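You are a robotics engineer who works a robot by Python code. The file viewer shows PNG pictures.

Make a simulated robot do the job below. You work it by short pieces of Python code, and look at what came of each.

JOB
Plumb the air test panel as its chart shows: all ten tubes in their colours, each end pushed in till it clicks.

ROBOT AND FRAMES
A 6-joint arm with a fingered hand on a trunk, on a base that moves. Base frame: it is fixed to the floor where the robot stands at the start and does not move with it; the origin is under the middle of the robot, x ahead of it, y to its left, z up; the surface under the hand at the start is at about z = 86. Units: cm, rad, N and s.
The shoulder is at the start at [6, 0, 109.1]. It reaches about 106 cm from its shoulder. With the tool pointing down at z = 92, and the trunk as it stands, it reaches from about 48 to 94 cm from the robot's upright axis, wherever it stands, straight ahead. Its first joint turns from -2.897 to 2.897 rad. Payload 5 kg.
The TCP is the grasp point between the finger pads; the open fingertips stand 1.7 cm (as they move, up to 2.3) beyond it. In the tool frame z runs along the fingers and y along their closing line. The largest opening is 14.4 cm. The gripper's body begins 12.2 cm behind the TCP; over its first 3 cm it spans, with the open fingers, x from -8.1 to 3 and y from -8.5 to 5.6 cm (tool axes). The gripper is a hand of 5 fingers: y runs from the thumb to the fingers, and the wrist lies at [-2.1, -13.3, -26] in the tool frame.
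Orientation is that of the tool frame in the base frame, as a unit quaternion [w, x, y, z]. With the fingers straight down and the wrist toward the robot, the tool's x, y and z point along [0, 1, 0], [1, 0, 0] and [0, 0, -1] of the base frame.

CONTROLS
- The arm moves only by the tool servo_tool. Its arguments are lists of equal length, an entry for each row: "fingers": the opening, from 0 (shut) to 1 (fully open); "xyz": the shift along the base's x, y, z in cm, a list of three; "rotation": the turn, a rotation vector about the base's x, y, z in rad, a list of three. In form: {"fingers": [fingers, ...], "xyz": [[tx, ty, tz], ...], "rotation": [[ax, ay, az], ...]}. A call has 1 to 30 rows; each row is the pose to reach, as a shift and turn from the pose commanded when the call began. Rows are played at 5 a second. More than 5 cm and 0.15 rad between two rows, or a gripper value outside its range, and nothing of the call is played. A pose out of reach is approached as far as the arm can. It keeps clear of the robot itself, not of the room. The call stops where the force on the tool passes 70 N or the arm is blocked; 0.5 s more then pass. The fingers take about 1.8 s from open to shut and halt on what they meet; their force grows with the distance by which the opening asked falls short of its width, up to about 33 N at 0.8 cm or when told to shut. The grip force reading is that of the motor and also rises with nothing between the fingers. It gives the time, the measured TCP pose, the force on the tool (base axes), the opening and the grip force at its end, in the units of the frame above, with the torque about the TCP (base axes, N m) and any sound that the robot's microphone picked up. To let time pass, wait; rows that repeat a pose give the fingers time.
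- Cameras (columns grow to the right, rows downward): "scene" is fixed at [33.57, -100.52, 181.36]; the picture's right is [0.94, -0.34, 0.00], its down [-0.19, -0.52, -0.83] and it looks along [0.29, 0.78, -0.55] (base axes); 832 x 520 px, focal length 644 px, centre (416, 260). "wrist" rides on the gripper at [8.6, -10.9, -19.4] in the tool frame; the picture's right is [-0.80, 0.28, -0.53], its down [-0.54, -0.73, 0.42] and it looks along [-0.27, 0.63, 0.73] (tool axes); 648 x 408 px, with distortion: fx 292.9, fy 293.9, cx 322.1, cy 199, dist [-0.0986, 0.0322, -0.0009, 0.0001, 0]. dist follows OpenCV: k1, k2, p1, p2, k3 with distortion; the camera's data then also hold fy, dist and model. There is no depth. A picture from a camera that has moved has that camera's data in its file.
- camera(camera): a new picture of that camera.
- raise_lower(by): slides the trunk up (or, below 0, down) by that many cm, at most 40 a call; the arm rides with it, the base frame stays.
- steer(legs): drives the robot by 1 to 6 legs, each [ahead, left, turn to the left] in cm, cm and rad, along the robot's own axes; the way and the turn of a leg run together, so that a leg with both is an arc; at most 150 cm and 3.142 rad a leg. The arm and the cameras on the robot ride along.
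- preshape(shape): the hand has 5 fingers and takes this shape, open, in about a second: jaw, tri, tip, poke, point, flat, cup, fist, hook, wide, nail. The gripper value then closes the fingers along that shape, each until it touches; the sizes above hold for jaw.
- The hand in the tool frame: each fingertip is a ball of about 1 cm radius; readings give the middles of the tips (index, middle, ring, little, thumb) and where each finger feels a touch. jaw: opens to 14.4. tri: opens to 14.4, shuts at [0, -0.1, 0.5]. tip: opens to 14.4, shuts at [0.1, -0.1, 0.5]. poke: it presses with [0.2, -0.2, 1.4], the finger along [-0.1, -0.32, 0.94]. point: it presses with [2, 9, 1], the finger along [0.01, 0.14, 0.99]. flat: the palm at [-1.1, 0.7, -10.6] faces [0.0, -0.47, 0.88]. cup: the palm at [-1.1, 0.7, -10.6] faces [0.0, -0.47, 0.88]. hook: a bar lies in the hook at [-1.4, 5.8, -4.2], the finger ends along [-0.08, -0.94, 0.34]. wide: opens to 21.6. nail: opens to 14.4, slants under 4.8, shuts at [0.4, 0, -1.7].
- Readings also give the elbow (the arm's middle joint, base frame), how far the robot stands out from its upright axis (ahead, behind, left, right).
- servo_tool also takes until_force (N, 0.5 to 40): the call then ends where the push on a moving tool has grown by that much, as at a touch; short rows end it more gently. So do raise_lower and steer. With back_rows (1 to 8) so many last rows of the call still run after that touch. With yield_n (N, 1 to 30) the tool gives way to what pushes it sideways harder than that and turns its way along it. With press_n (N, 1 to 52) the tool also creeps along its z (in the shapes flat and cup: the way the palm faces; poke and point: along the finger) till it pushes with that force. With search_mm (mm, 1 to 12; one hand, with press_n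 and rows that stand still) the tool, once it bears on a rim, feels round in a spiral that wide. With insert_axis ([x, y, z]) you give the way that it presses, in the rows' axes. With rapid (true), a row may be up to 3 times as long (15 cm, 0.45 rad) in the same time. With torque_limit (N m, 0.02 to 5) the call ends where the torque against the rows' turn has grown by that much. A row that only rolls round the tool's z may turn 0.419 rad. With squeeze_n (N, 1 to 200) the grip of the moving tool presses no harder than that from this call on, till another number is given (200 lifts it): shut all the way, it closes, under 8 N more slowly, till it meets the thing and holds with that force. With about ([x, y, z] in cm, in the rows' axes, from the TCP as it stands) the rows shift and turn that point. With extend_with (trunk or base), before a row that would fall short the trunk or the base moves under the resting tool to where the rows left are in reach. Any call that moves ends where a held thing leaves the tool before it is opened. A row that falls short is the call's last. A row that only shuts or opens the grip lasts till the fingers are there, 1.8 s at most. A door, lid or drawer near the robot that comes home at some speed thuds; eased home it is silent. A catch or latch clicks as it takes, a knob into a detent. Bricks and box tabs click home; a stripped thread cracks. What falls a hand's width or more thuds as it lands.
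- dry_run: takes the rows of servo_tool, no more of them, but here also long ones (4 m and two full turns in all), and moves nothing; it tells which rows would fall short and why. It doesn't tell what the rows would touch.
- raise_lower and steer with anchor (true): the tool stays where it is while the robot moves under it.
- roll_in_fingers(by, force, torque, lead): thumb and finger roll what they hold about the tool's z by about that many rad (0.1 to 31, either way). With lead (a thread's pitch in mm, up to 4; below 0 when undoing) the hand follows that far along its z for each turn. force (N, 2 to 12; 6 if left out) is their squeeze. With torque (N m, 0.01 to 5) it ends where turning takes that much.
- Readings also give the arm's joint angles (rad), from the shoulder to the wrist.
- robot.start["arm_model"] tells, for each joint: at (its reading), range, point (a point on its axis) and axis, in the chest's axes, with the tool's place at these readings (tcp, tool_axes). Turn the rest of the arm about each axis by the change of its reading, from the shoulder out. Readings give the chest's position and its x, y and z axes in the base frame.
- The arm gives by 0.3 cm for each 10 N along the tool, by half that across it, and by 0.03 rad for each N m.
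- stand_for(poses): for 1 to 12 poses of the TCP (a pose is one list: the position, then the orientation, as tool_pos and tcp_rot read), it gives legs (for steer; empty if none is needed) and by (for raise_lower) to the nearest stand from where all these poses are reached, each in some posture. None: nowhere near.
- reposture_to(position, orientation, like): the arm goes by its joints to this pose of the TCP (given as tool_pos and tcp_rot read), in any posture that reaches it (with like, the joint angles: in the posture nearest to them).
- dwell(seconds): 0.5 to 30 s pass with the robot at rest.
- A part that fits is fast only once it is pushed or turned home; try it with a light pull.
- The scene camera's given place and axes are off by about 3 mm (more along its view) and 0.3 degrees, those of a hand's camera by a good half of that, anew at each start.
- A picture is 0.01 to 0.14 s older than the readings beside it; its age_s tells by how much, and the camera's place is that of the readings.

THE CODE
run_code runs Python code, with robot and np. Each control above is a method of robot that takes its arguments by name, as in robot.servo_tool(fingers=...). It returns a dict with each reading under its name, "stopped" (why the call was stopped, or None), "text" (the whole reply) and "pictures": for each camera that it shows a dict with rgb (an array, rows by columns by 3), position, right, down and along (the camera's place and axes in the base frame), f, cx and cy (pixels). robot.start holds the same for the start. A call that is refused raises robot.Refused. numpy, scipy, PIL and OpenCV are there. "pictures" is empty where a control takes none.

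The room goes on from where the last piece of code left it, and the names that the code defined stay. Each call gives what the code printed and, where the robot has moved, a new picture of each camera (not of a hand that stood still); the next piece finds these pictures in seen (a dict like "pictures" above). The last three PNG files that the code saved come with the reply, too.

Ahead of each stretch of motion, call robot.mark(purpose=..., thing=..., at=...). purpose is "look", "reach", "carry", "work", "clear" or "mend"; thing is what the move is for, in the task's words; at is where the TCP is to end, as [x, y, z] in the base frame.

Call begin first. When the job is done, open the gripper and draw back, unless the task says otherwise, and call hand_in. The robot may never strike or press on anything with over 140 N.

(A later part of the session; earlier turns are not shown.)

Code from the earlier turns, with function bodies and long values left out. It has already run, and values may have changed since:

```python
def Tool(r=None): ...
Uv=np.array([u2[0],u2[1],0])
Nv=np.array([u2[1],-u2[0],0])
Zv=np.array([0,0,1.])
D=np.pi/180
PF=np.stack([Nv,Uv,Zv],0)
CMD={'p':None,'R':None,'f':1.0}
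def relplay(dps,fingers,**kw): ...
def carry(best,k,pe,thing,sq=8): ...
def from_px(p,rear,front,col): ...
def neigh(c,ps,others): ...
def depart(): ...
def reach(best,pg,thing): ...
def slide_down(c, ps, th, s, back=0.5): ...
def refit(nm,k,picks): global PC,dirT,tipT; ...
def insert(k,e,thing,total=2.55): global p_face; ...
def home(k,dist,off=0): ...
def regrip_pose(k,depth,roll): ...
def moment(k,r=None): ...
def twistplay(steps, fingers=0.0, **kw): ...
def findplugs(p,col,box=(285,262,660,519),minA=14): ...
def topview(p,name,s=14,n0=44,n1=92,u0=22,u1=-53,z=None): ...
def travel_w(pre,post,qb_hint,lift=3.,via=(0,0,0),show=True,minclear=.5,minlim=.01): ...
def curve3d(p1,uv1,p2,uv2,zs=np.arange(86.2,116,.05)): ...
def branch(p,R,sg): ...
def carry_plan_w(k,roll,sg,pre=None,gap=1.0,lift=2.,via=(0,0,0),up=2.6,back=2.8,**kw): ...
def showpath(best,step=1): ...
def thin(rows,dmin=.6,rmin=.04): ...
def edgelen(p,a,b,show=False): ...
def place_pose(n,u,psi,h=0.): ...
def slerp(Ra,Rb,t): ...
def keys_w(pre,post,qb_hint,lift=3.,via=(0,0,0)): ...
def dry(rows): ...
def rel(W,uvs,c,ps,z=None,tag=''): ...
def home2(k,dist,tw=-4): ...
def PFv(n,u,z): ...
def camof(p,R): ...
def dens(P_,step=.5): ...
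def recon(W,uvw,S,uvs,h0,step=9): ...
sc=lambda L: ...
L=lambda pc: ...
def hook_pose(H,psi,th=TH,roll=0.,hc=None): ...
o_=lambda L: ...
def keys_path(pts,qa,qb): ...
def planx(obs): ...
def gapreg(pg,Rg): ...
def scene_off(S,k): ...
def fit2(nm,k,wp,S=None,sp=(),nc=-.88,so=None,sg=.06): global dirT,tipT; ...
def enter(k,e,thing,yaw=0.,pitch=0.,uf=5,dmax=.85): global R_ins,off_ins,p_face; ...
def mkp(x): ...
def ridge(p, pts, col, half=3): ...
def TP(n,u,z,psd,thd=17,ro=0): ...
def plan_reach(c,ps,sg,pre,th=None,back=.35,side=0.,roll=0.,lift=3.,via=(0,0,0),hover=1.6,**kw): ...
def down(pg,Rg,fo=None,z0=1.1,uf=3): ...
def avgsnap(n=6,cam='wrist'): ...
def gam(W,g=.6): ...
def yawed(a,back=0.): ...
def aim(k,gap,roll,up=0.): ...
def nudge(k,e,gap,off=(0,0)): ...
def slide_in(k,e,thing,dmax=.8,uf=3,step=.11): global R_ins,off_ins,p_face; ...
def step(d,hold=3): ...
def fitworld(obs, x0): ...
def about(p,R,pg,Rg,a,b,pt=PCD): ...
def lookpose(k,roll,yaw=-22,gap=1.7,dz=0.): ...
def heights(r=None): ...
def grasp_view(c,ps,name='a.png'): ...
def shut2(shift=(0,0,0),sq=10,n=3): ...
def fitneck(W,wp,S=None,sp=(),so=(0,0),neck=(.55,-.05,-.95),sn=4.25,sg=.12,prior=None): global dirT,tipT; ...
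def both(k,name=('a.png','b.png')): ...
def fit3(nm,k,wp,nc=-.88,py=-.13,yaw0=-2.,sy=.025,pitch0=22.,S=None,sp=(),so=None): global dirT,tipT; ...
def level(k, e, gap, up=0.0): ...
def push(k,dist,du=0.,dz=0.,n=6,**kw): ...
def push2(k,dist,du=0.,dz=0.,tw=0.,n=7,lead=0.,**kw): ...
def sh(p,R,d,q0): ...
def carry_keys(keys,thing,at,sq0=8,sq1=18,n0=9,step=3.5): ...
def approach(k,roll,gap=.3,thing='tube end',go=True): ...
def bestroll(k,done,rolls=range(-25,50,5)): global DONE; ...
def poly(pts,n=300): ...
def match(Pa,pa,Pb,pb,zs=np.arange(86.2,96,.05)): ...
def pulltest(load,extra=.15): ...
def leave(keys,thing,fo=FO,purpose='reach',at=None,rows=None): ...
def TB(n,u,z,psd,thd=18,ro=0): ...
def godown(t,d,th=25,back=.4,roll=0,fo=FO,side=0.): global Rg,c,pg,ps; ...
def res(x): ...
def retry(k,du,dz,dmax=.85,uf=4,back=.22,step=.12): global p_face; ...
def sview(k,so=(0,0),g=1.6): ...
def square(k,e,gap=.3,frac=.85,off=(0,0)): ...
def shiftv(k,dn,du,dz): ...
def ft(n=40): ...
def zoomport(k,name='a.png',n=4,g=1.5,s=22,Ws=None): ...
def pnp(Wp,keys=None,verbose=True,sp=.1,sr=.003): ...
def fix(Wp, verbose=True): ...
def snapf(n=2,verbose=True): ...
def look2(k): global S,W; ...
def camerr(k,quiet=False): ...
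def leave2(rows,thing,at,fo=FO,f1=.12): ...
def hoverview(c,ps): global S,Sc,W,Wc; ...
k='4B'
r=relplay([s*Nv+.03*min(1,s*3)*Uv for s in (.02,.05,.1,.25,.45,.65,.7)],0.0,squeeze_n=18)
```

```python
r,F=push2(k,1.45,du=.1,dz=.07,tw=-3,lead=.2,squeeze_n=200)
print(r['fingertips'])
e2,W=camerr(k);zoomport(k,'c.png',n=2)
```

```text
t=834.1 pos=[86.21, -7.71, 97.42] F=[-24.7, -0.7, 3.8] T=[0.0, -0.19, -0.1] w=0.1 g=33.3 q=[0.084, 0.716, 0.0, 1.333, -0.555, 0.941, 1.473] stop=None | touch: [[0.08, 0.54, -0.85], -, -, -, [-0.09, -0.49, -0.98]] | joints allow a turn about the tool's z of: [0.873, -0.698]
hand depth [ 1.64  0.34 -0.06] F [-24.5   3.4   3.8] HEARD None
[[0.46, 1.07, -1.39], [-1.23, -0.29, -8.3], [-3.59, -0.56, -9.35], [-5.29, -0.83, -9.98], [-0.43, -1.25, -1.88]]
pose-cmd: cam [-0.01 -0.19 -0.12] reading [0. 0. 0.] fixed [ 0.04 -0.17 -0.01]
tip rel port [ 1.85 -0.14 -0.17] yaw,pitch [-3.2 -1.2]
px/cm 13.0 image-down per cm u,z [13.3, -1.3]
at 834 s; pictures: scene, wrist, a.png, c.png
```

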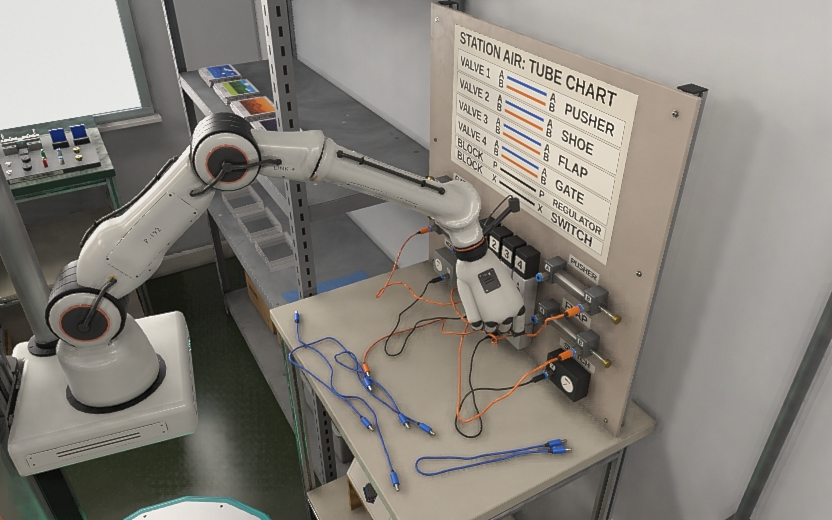

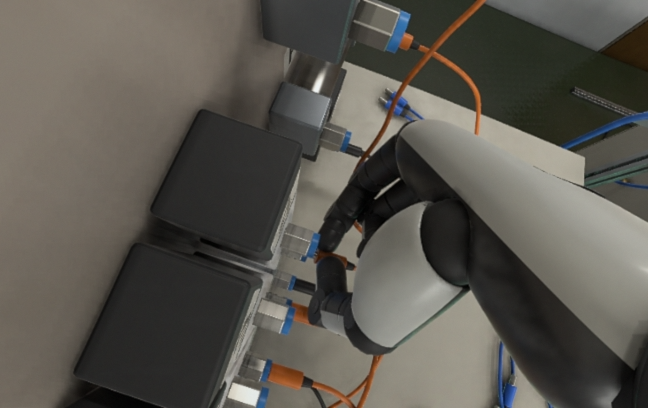

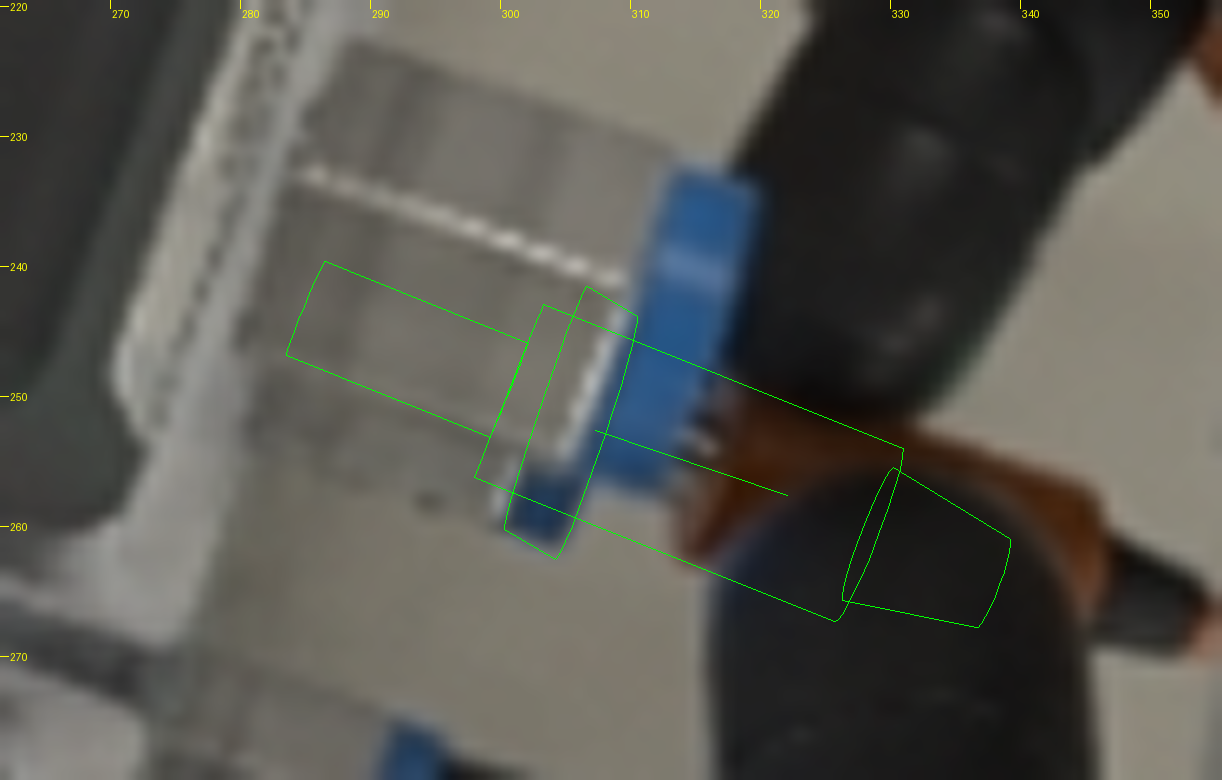

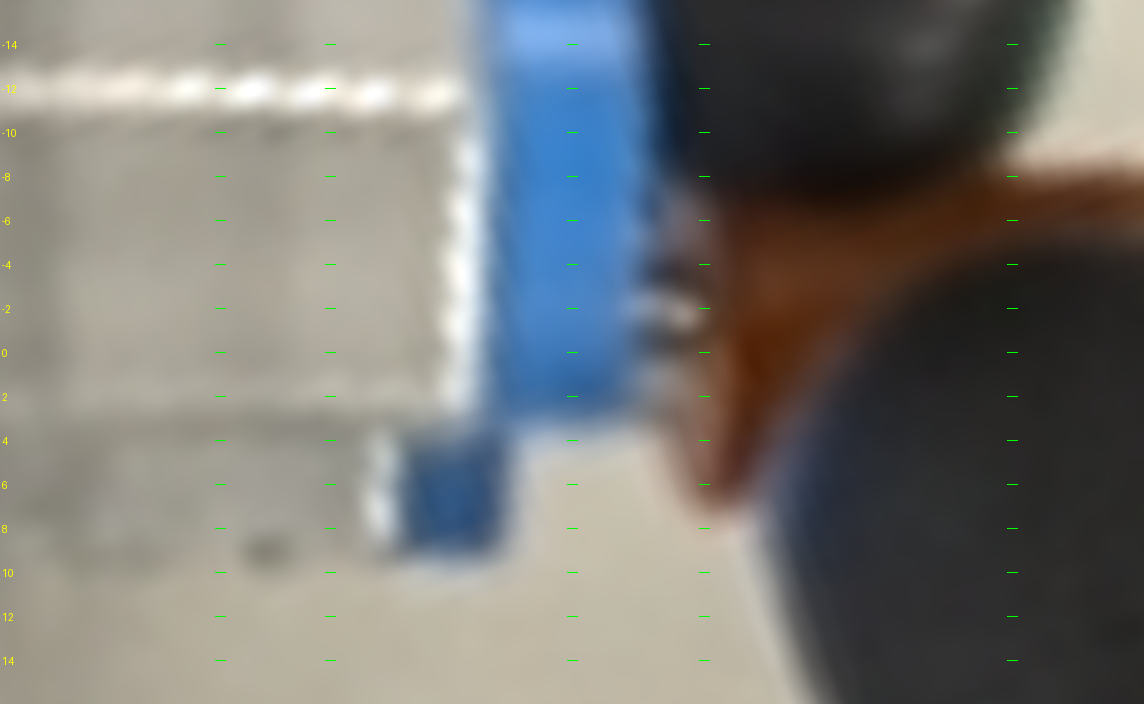

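```python
CMD['p']=None
r=relplay([a*(.2*Uv+.33*Zv)+b*Nv for a,b in ((.3,.02),(.6,.06),(.9,.12),(1,.2),(1,.25))],0.0)
print(r['fingertips'],(PF@r['ft_force']).round(1),'HEARD',r.get('heard'))
e2,W=camerr(k);zoomport(k,'c.png',n=2)
```

```text
t=835.3 pos=[86.58, -7.77, 97.6] F=[-22.7, -4.1, 0.0] T=[0.02, -0.1, -0.19] w=0.05 g=33.3 q=[0.082, 0.721, 0.0, 1.319, -0.557, 0.956, 1.468] stop=None | touch: [[0.34, 0.51, -0.76], -, -, -, [-0.19, -0.57, -1.06]] | joints allow a turn about the tool's z of: [0.698, -0.698]
[[0.46, 1.07, -1.39], [-1.23, -0.29, -8.3], [-3.59, -0.56, -9.35], [-5.29, -0.83, -9.98], [-0.28, -1.2, -1.9]] [-23.1  -0.3   0. ] HEARD None
pose-cmd: cam [-0.14  0.02 -0.05] reading [0. 0. 0.] fixed [-0.05 -0.02 -0.06]
tip rel port [ 2.13 -0.12 -0.04] yaw,pitch [-3.3 -1.4]
px/cm 12.9 image-down per cm u,z [13.2, -1.3]
at 835 s; pictures: scene, wrist, a.png, c.png
```

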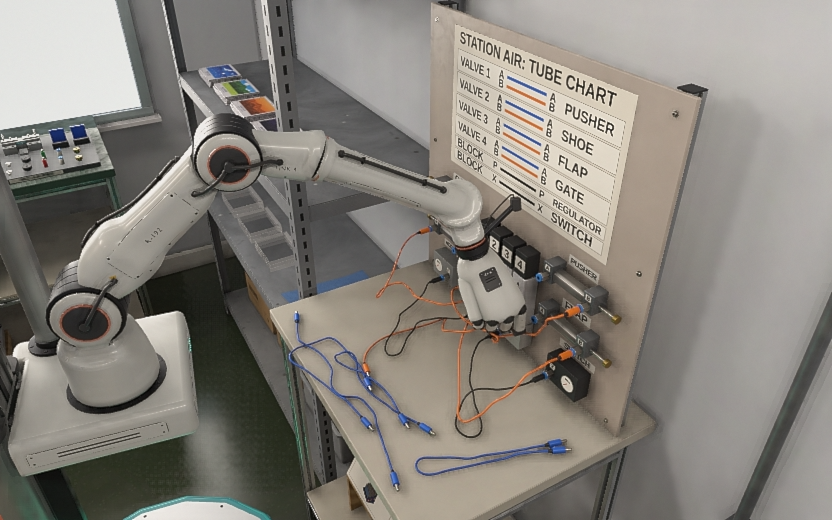

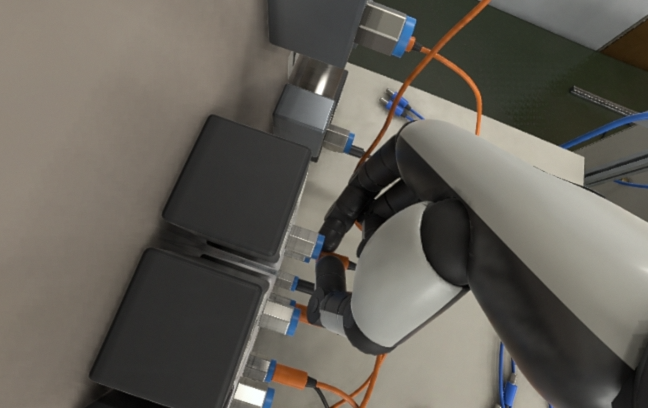

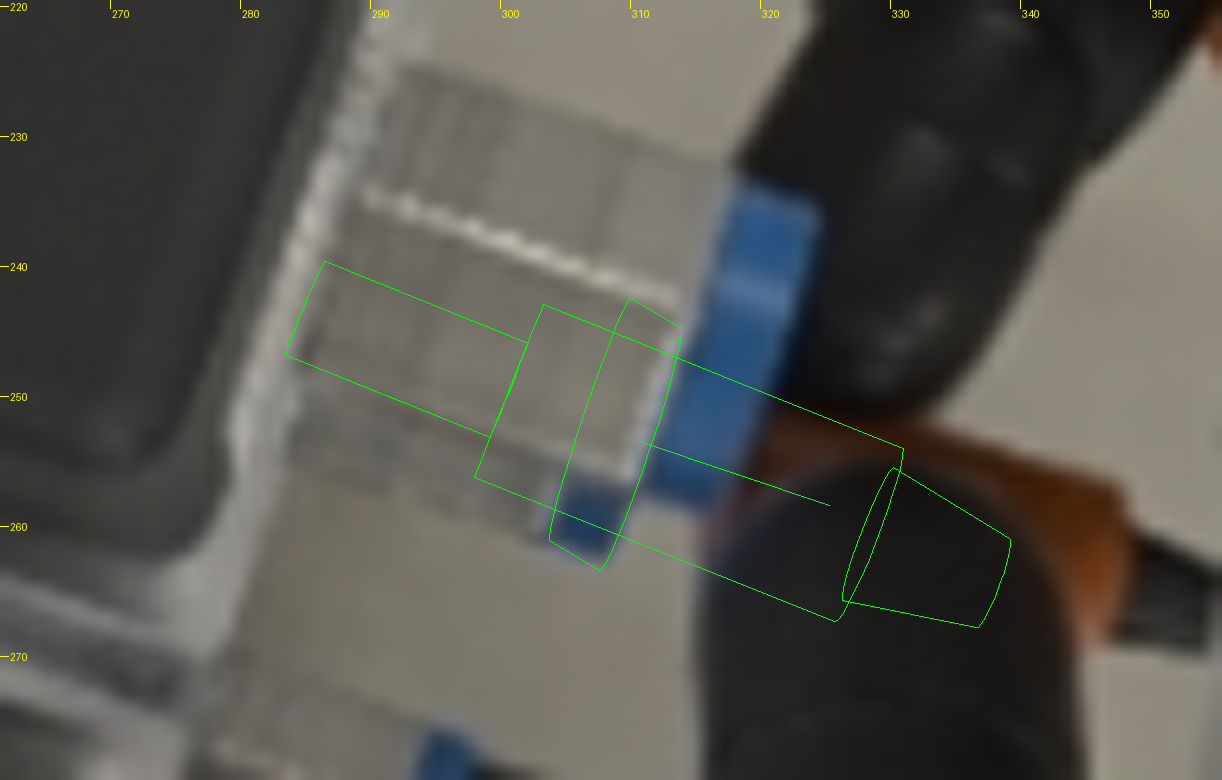

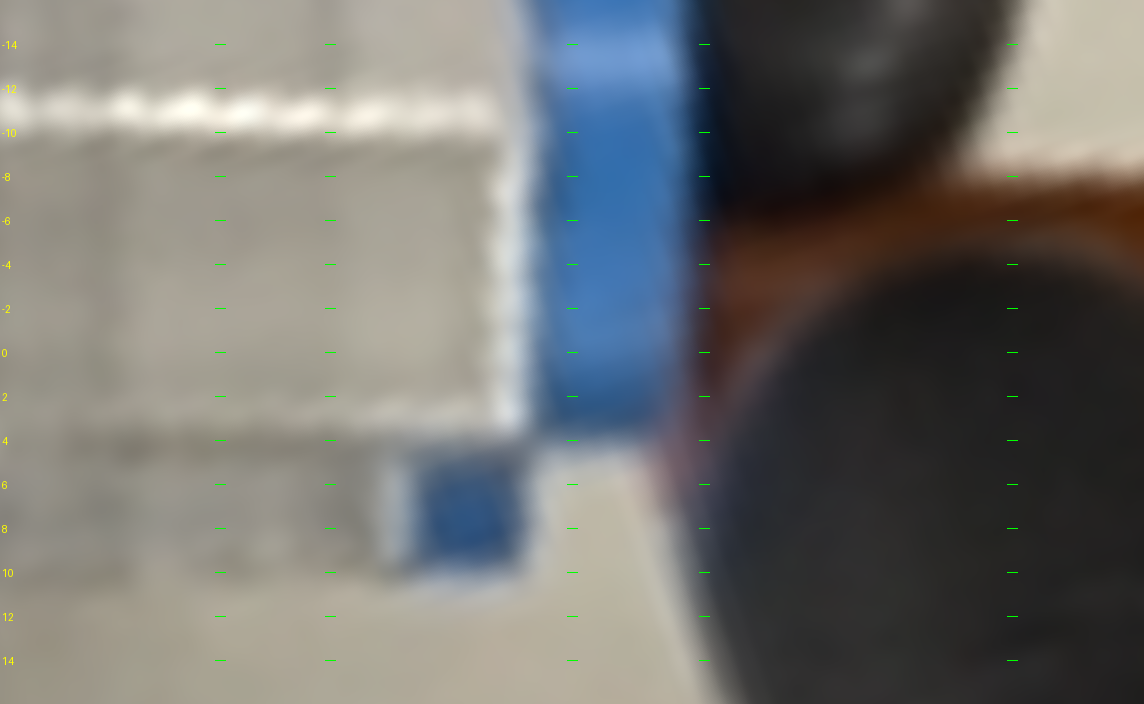

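```python
r,F=push2(k,.3,du=.0,dz=.03,tw=-3.5,n=3)
print(r['fingertips'])
e2,W=camerr(k);zoomport(k,'c.png',n=2)
```

```text
t=836.1 pos=[86.64, -7.61, 97.5] F=[-29.3, -1.4, 1.3] T=[-0.01, -0.18, -0.19] w=0.05 g=32.8 q=[0.068, 0.749, 0.0, 1.267, -0.604, 1.042, 1.506] stop=None | touch: [[0.36, 0.48, -0.77], -, -, -, [-0.08, -0.46, -1.01]] | joints allow a turn about the tool's z of: [0.698, -0.698]
hand depth [2.08 0.37 0.02] F [-29.1   3.4   1.3] HEARD None
[[0.46, 1.07, -1.39], [-1.23, -0.29, -8.3], [-3.59, -0.56, -9.35], [-5.29, -0.83, -9.98], [-0.28, -1.2, -1.9]]
pose-cmd: cam [ 0.02 -0.03  0.21] reading [0. 0. 0.] fixed [-0.04 -0.11  0.09]
tip rel port [ 2.22 -0.23 -0.08] yaw,pitch [-6.5 -3.1]
px/cm 12.7 image-down per cm u,z [13.1, -1.3]
at 836 s; pictures: scene, wrist, a.png, c.png
```

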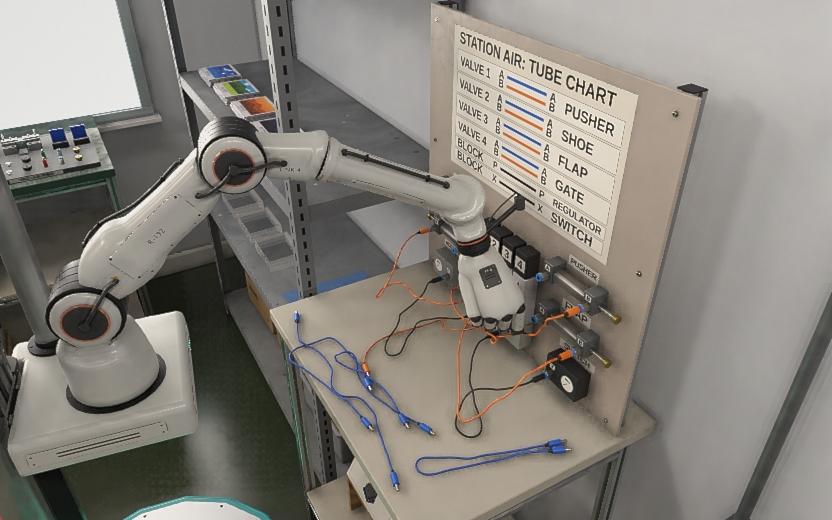

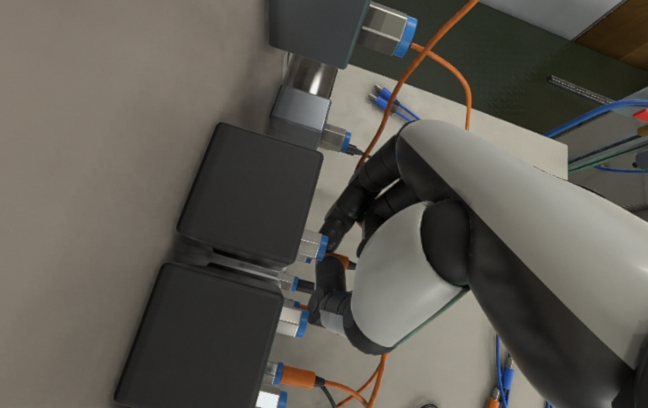

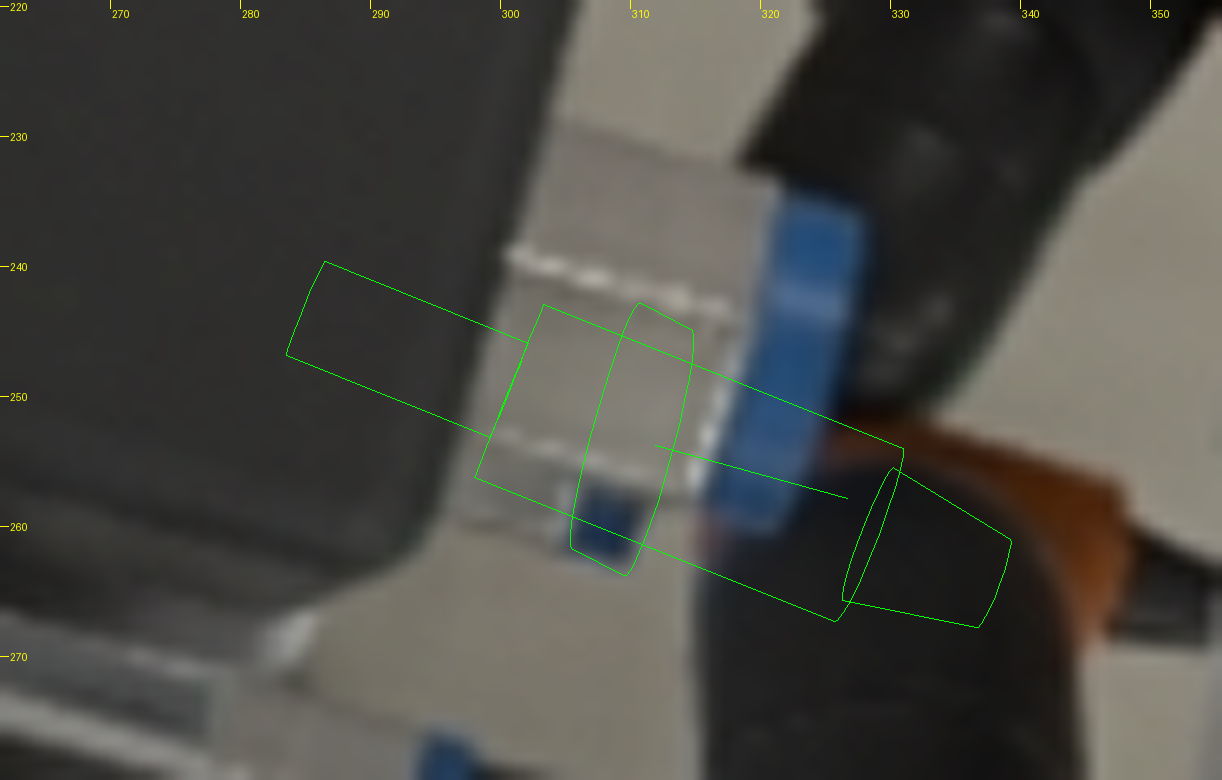

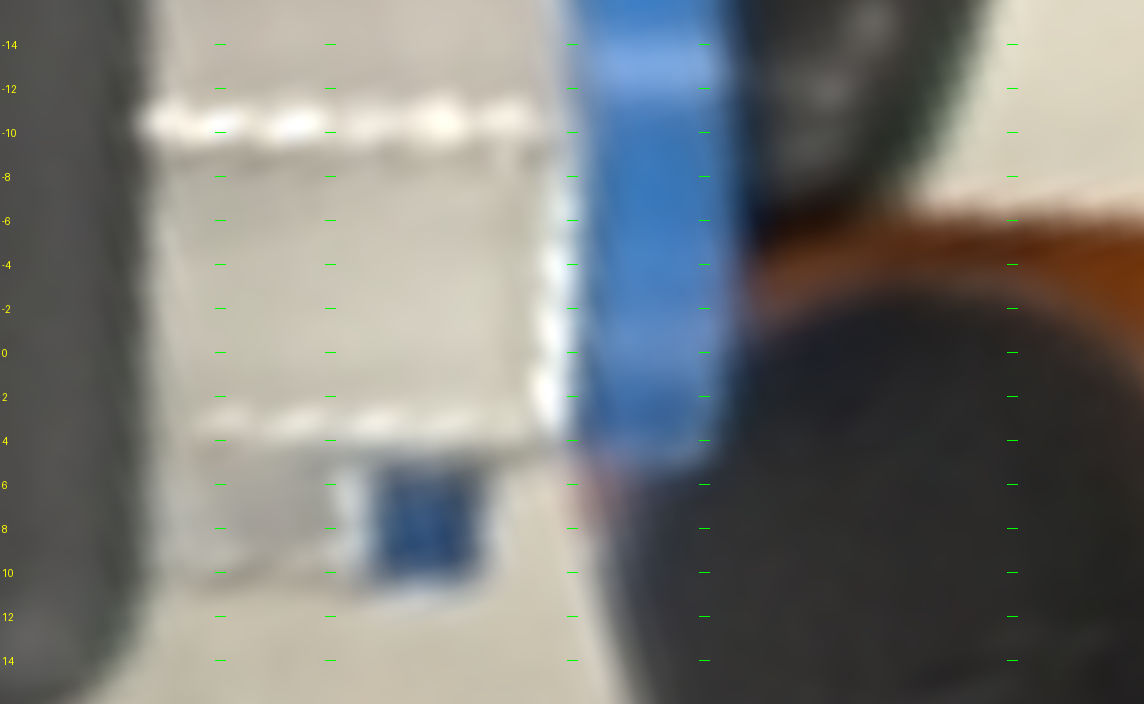

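```python
CMD['p']=None
r=relplay([a*(.32*Uv+.24*Zv)+b*Nv for a,b in ((.3,.0),(.6,.03),(.9,.07),(1,.12),(1,.15))],0.0)
print(r['fingertips'],(PF@r['ft_force']).round(1),'HEARD',r.get('heard'));moment(k)
e2,W=camerr(k);zoomport(k,'c.png',n=2)
```

```text
t=837.4 pos=[86.66, -7.56, 97.54] F=[-33.2, -8.6, -1.9] T=[0.04, -0.12, -0.26] w=0.03 g=32.7 q=[0.065, 0.75, 0.0, 1.262, -0.607, 1.052, 1.508] stop=None | touch: [[0.51, 0.57, -0.63], -, -, -, [-0.2, -0.49, -0.98]] | joints allow a turn about the tool's z of: [0.698, -0.698]
[[0.52, 1.18, -1.4], [-1.23, -0.29, -8.3], [-3.59, -0.56, -9.35], [-5.29, -0.83, -9.98], [-0.28, -1.2, -1.9]] [-34.2  -3.   -1.9] HEARD None
F [-34.16  -3.02  -1.9 ] M at hole (n,u,z) [-0.02  0.17 -0.07]
pose-cmd: cam [-0.04 -0.1   0.15] reading [0. 0. 0.] fixed [-0.04 -0.12  0.07]
tip rel port [ 2.24 -0.2  -0.07] yaw,pitch [-6.8 -3.3]
px/cm 12.7 image-down per cm u,z [13.1, -1.3]
at 837 s; pictures: scene, wrist, a.png, c.png
```

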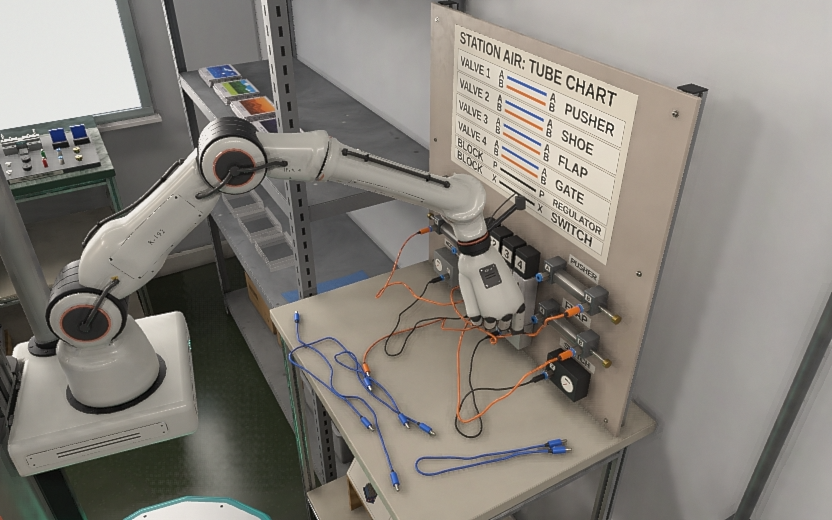

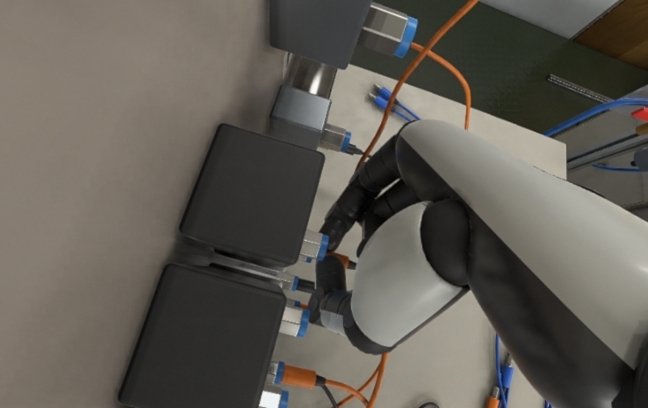

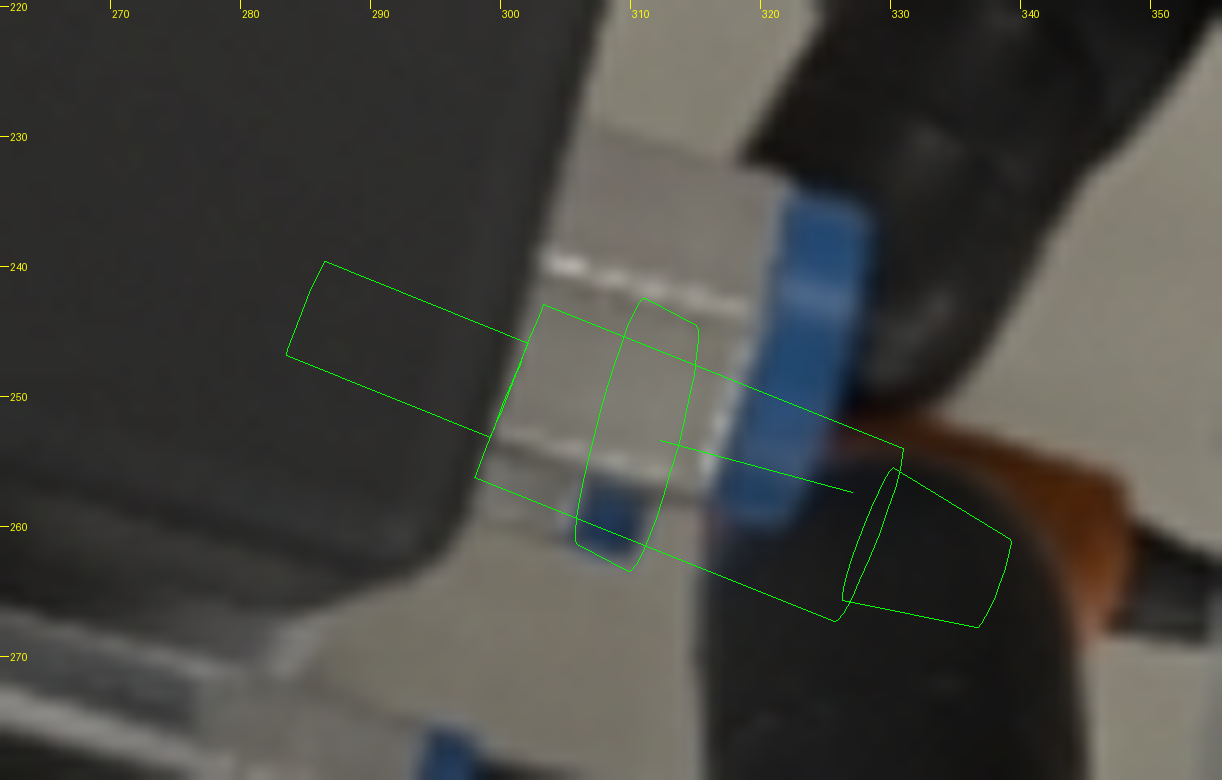

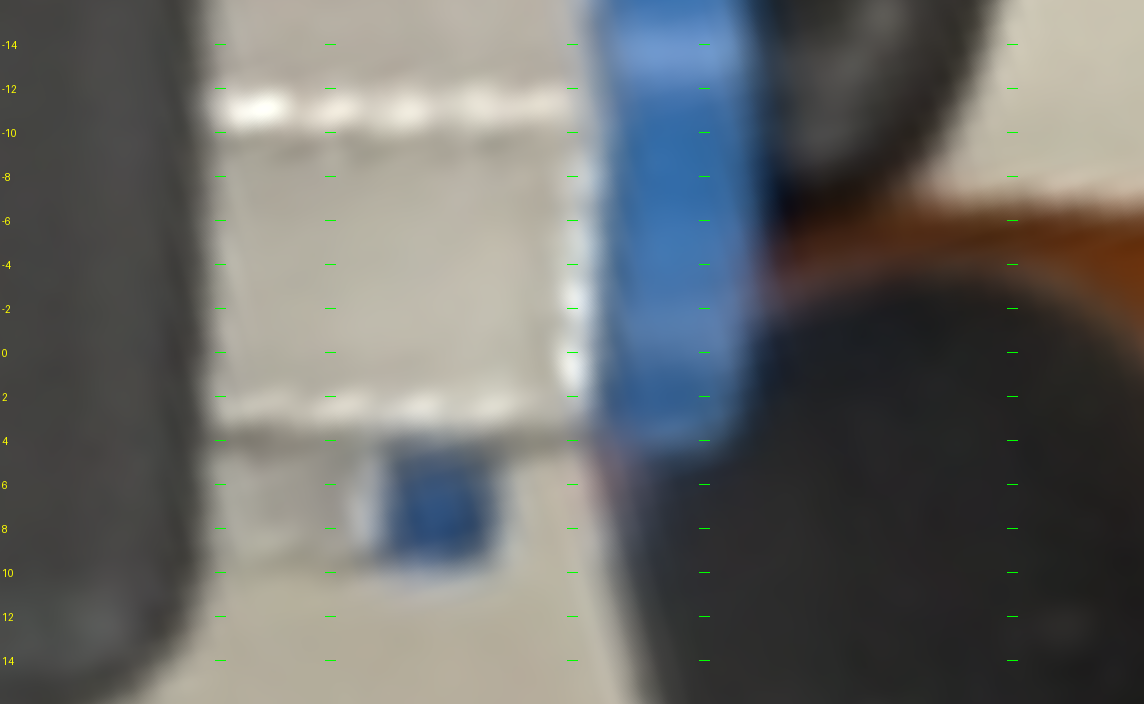

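```python
robot.mark(purpose='mend',thing='grip on orange tube end at valve 4 B',at=(Tool()[0]-1.5*Nv).tolist())
r=twistplay([(-s*Nv-a*(.25*Uv+.12*Zv),a*4*D) for s,a in ((.3,.25),(.65,.55),(1.0,.85),(1.25,1),(1.3,1))])
print(r['fingertips'],(PF@r['ft_force']).round(1),'HEARD',r.get('heard'));moment(k)
e2,W=camerr(k);zoomport(k,'c.png',n=2)
```

```text
t=838.5 pos=[86.49, -7.69, 97.66] F=[-2.6, -4.2, -3.6] T=[0.09, 0.03, -0.11] w=0.0 g=33.5 q=[0.082, 0.707, 0.0, 1.34, -0.559, 0.937, 1.47] stop=None | touch: [[0.34, 0.67, -0.8], -, -, -, [-0.28, -0.36, -1.01]] | joints allow a turn about the tool's z of: [0.873, -0.698]
[[0.52, 1.18, -1.4], [-1.23, -0.29, -8.3], [-3.59, -0.56, -9.35], [-5.29, -0.83, -9.98], [-0.1, -1.23, -1.85]] [-3.3 -3.7 -3.6] HEARD None
F [-3.26 -3.71 -3.6 ] M at hole (n,u,z) [ 0.05 -0.   -0.05]
pose-cmd: cam [0.08 0.03 0.13] reading [0. 0. 0.] fixed [ 0.   -0.05  0.  ]
tip rel port [ 2.1  -0.02  0.09] yaw,pitch [-2.6 -1.2]
px/cm 12.7 image-down per cm u,z [13.0, -1.4]
at 839 s; pictures: scene, wrist, a.png, c.png
```

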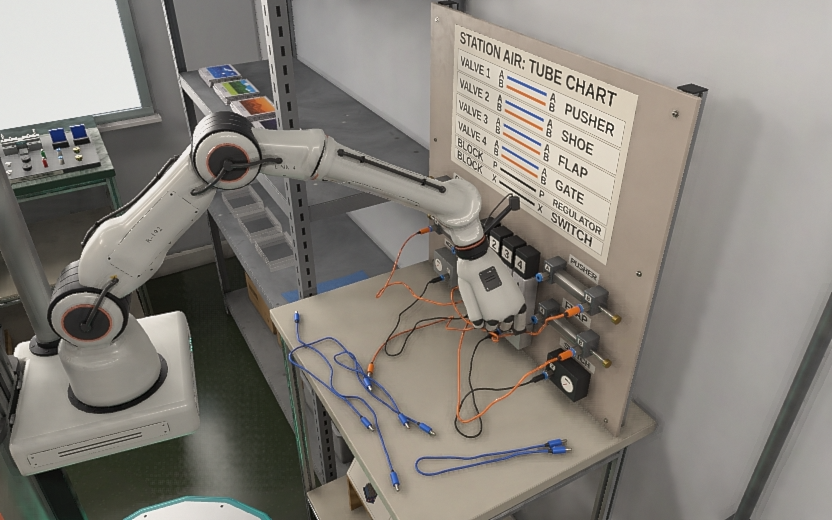

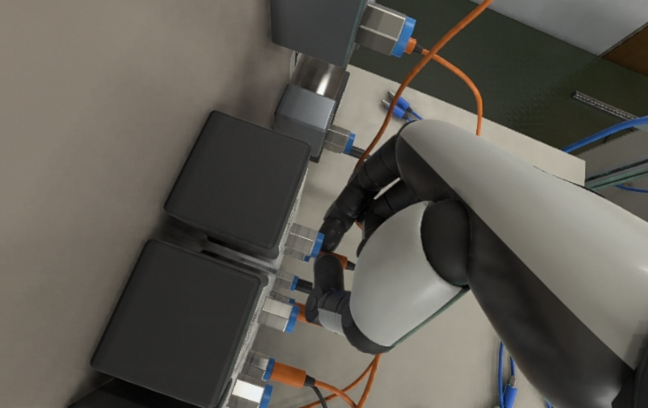

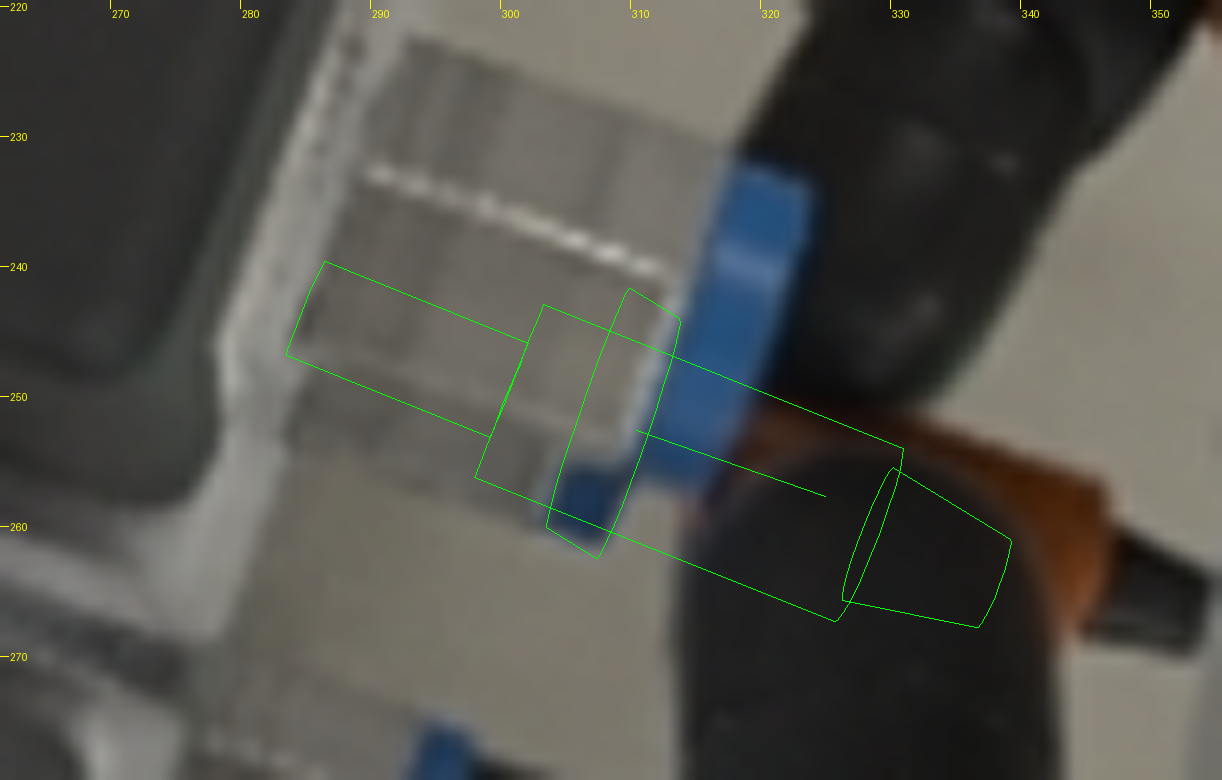

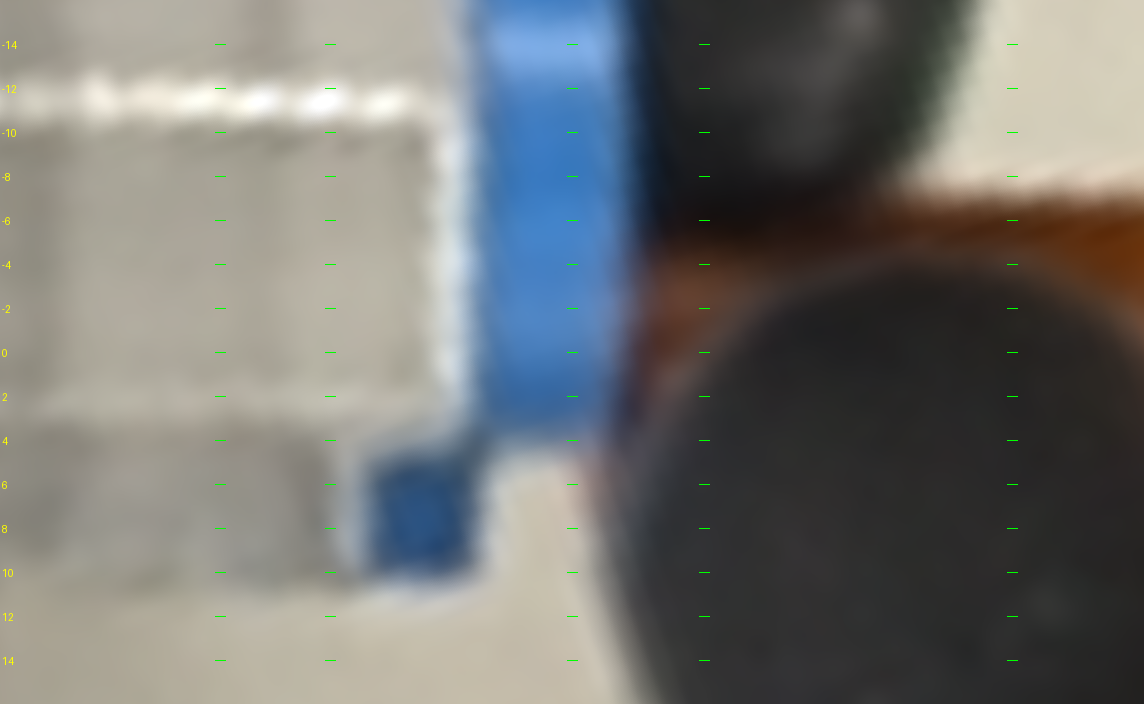

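```python
r=relplay([-.06*Uv-.1*Zv-.05*Nv,-.11*Uv-.2*Zv-.1*Nv,-.12*Uv-.25*Zv-.1*Nv],0.0,squeeze_n=2)
r=twistplay([(-s*Nv-z*Zv-.03*Uv,a*D) for s,z,a in ((0,.04,0),(.05,.1,0),(.35,.15,.6),(.7,.19,1.3),(1.05,.22,2),(1.2,.24,2.5))],0.065)
print(r['fingertips'],(PF@r['ft_force']).round(1),'HEARD',r.get('heard'))
e2,W=camerr(k);zoomport(k,'c.png',n=2)
```

```text
t=839.9 pos=[86.42, -7.65, 97.76] F=[1.3, -1.6, 0.9] T=[0.01, 0.01, 0.0] w=0.06 g=3.3 q=[0.082, 0.703, 0.0, 1.344, -0.557, 0.932, 1.468] stop=None | touch: [[0.18, 0.51, -0.81], -, -, -, [-0.28, -0.45, -0.87]] | joints allow a turn about the tool's z of: [0.873, -0.698]
t=841.8 pos=[85.25, -7.91, 97.43] F=[-0.8, -0.2, 0.8] T=[0.0, -0.03, -0.03] w=0.98 g=0.1 q=[0.096, 0.663, 0.0, 1.426, -0.525, 0.848, 1.447] stop=None | joints allow a turn about the tool's z of: [1.047, -0.524]
[[0.37, 1.53, -1.44], [-1.3, -0.5, -6.67], [-3.45, -0.93, -7.92], [-5.25, -1.11, -8.77], [0.35, -1.7, -1.78]] [-0.8 -0.1  0.8] HEARD None
pose-cmd: cam [-0.05  0.1  -0.05] reading [0. 0. 0.] fixed [-0.05 -0.   -0.03]
tip rel port [ 0.79  0.16 -0.12] yaw,pitch [ 0.1 -0.2]
px/cm 13.0 image-down per cm u,z [13.2, -1.6]
at 842 s; pictures: scene, wrist, a.png, c.png
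```

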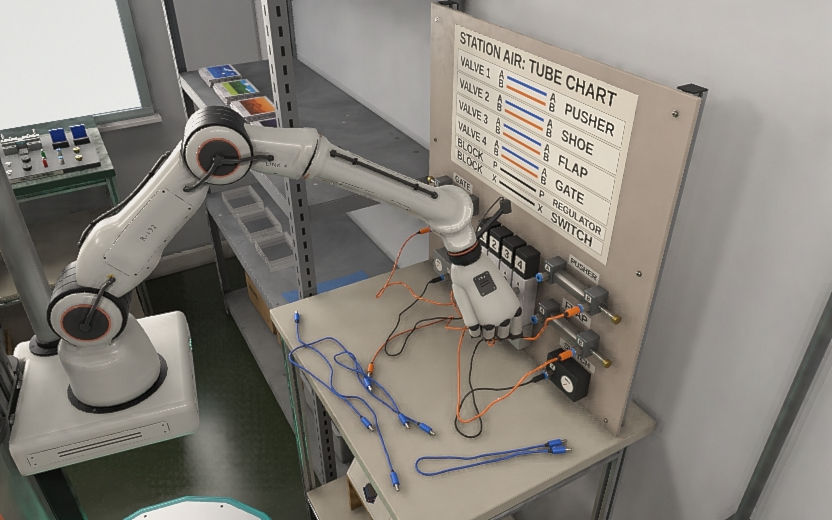

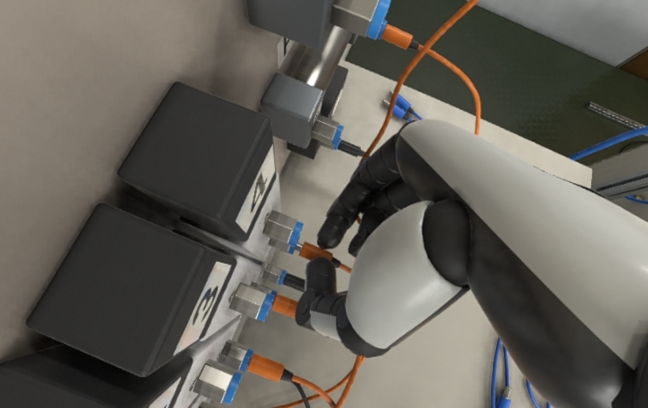

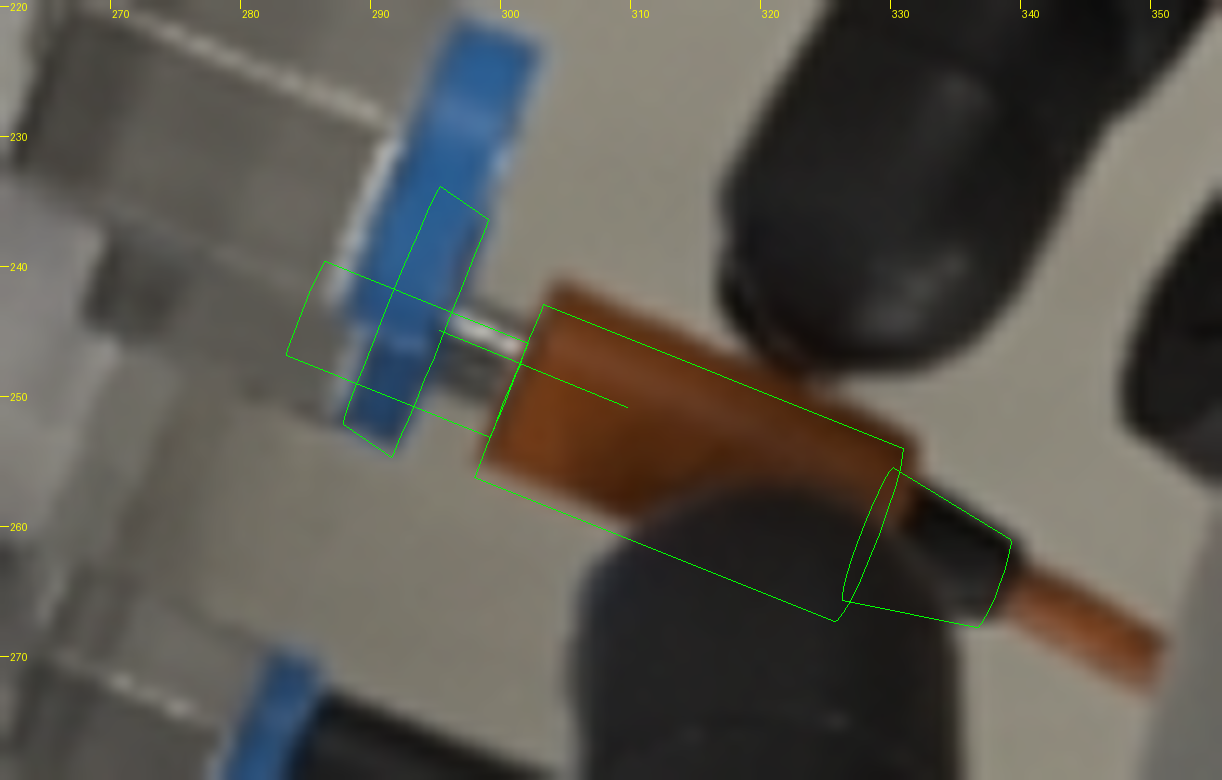

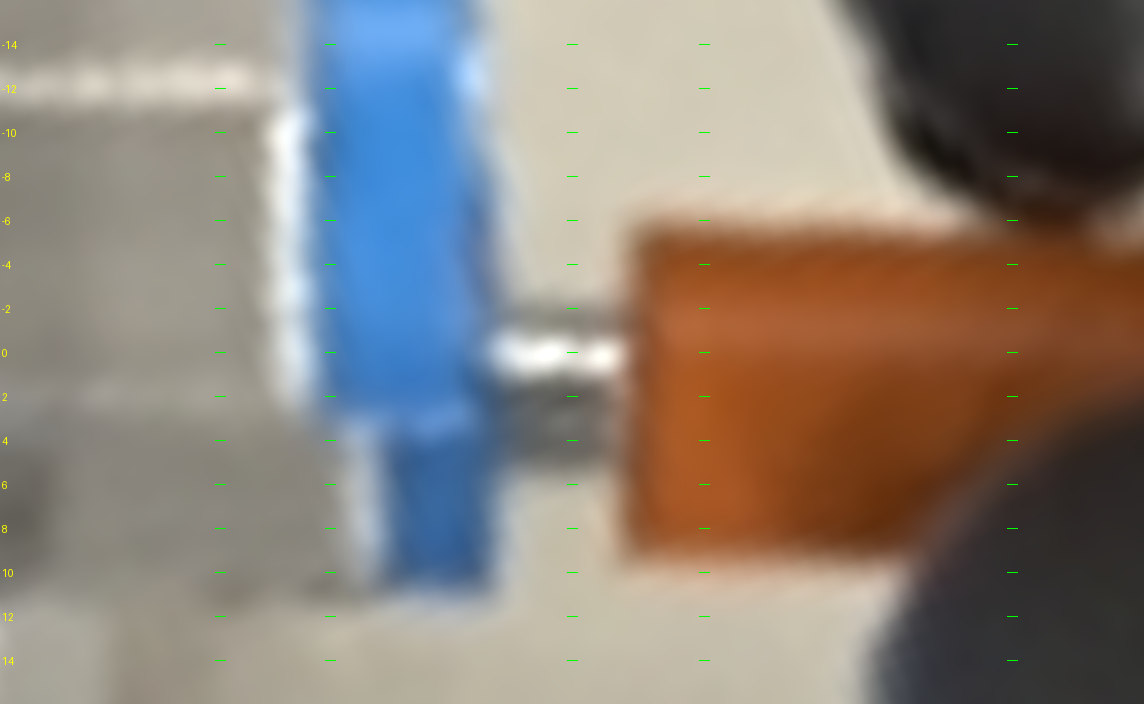

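```python
robot.mark(purpose='work',thing='orange tube end into valve 4 B',at=(Tool()[0]+1.1*Nv).tolist())
r=relplay([-.05*Zv-.01*Uv,-.09*Zv-.02*Uv],0.0,squeeze_n=18)
print(r['fingertips'])
r,F=push2(k,1.6,du=.08,dz=.16,tw=-3,n=8,squeeze_n=200)
print(r['fingertips']);moment(k)
e2,W=camerr(k);zoomport(k,'c.png',n=2)
```

```text
t=843.1 pos=[85.27, -7.93, 97.38] F=[0.3, -1.8, 0.5] T=[-0.01, 0.02, 0.01] w=0.33 g=17.2 q=[0.096, 0.665, 0.0, 1.426, -0.527, 0.85, 1.449] stop=None | touch: [[0.37, 0.41, -1.21], -, -, -, [0.21, -0.63, -1.3]] | joints allow a turn about the tool's z of: [1.047, -0.524]
[[0.48, 1.08, -1.6], [-1.25, -0.49, -7.66], [-3.45, -0.93, -8.66], [-5.04, -1.01, -9.52], [0.3, -1.4, -1.76]]
t=845.3 pos=[86.21, -7.6, 97.49] F=[-13.5, -3.1, 2.9] T=[0.0, -0.04, -0.08] w=0.12 g=33.0 q=[0.084, 0.712, 0.0, 1.339, -0.552, 0.937, 1.463] stop=None | touch: [[0.08, 0.49, -0.84], -, -, -, [-0.24, -0.54, -1.14]] | joints allow a turn about the tool's z of: [0.873, -0.698]
hand depth [1.66 0.45 0.01] F [-13.8  -0.8   2.9] HEARD None
[[0.51, 1.19, -1.47], [-1.14, -0.38, -8.28], [-3.59, -0.65, -9.24], [-5.36, -0.78, -9.97], [-0.25, -1.28, -1.83]]
F [-13.83  -0.83   2.9 ] M at hole (n,u,z) [0.   0.14 0.  ]
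pose-cmd: cam [ 0.06 -0.15 -0.02] reading [0. 0. 0.] fixed [ 0.07 -0.18  0.01]
tip rel port [ 1.91 -0.02 -0.07] yaw,pitch [-2.6 -1.2]
px/cm 12.9 image-down per cm u,z [13.2, -1.3]
at 845 s; pictures: scene, wrist, a.png, c.png
```

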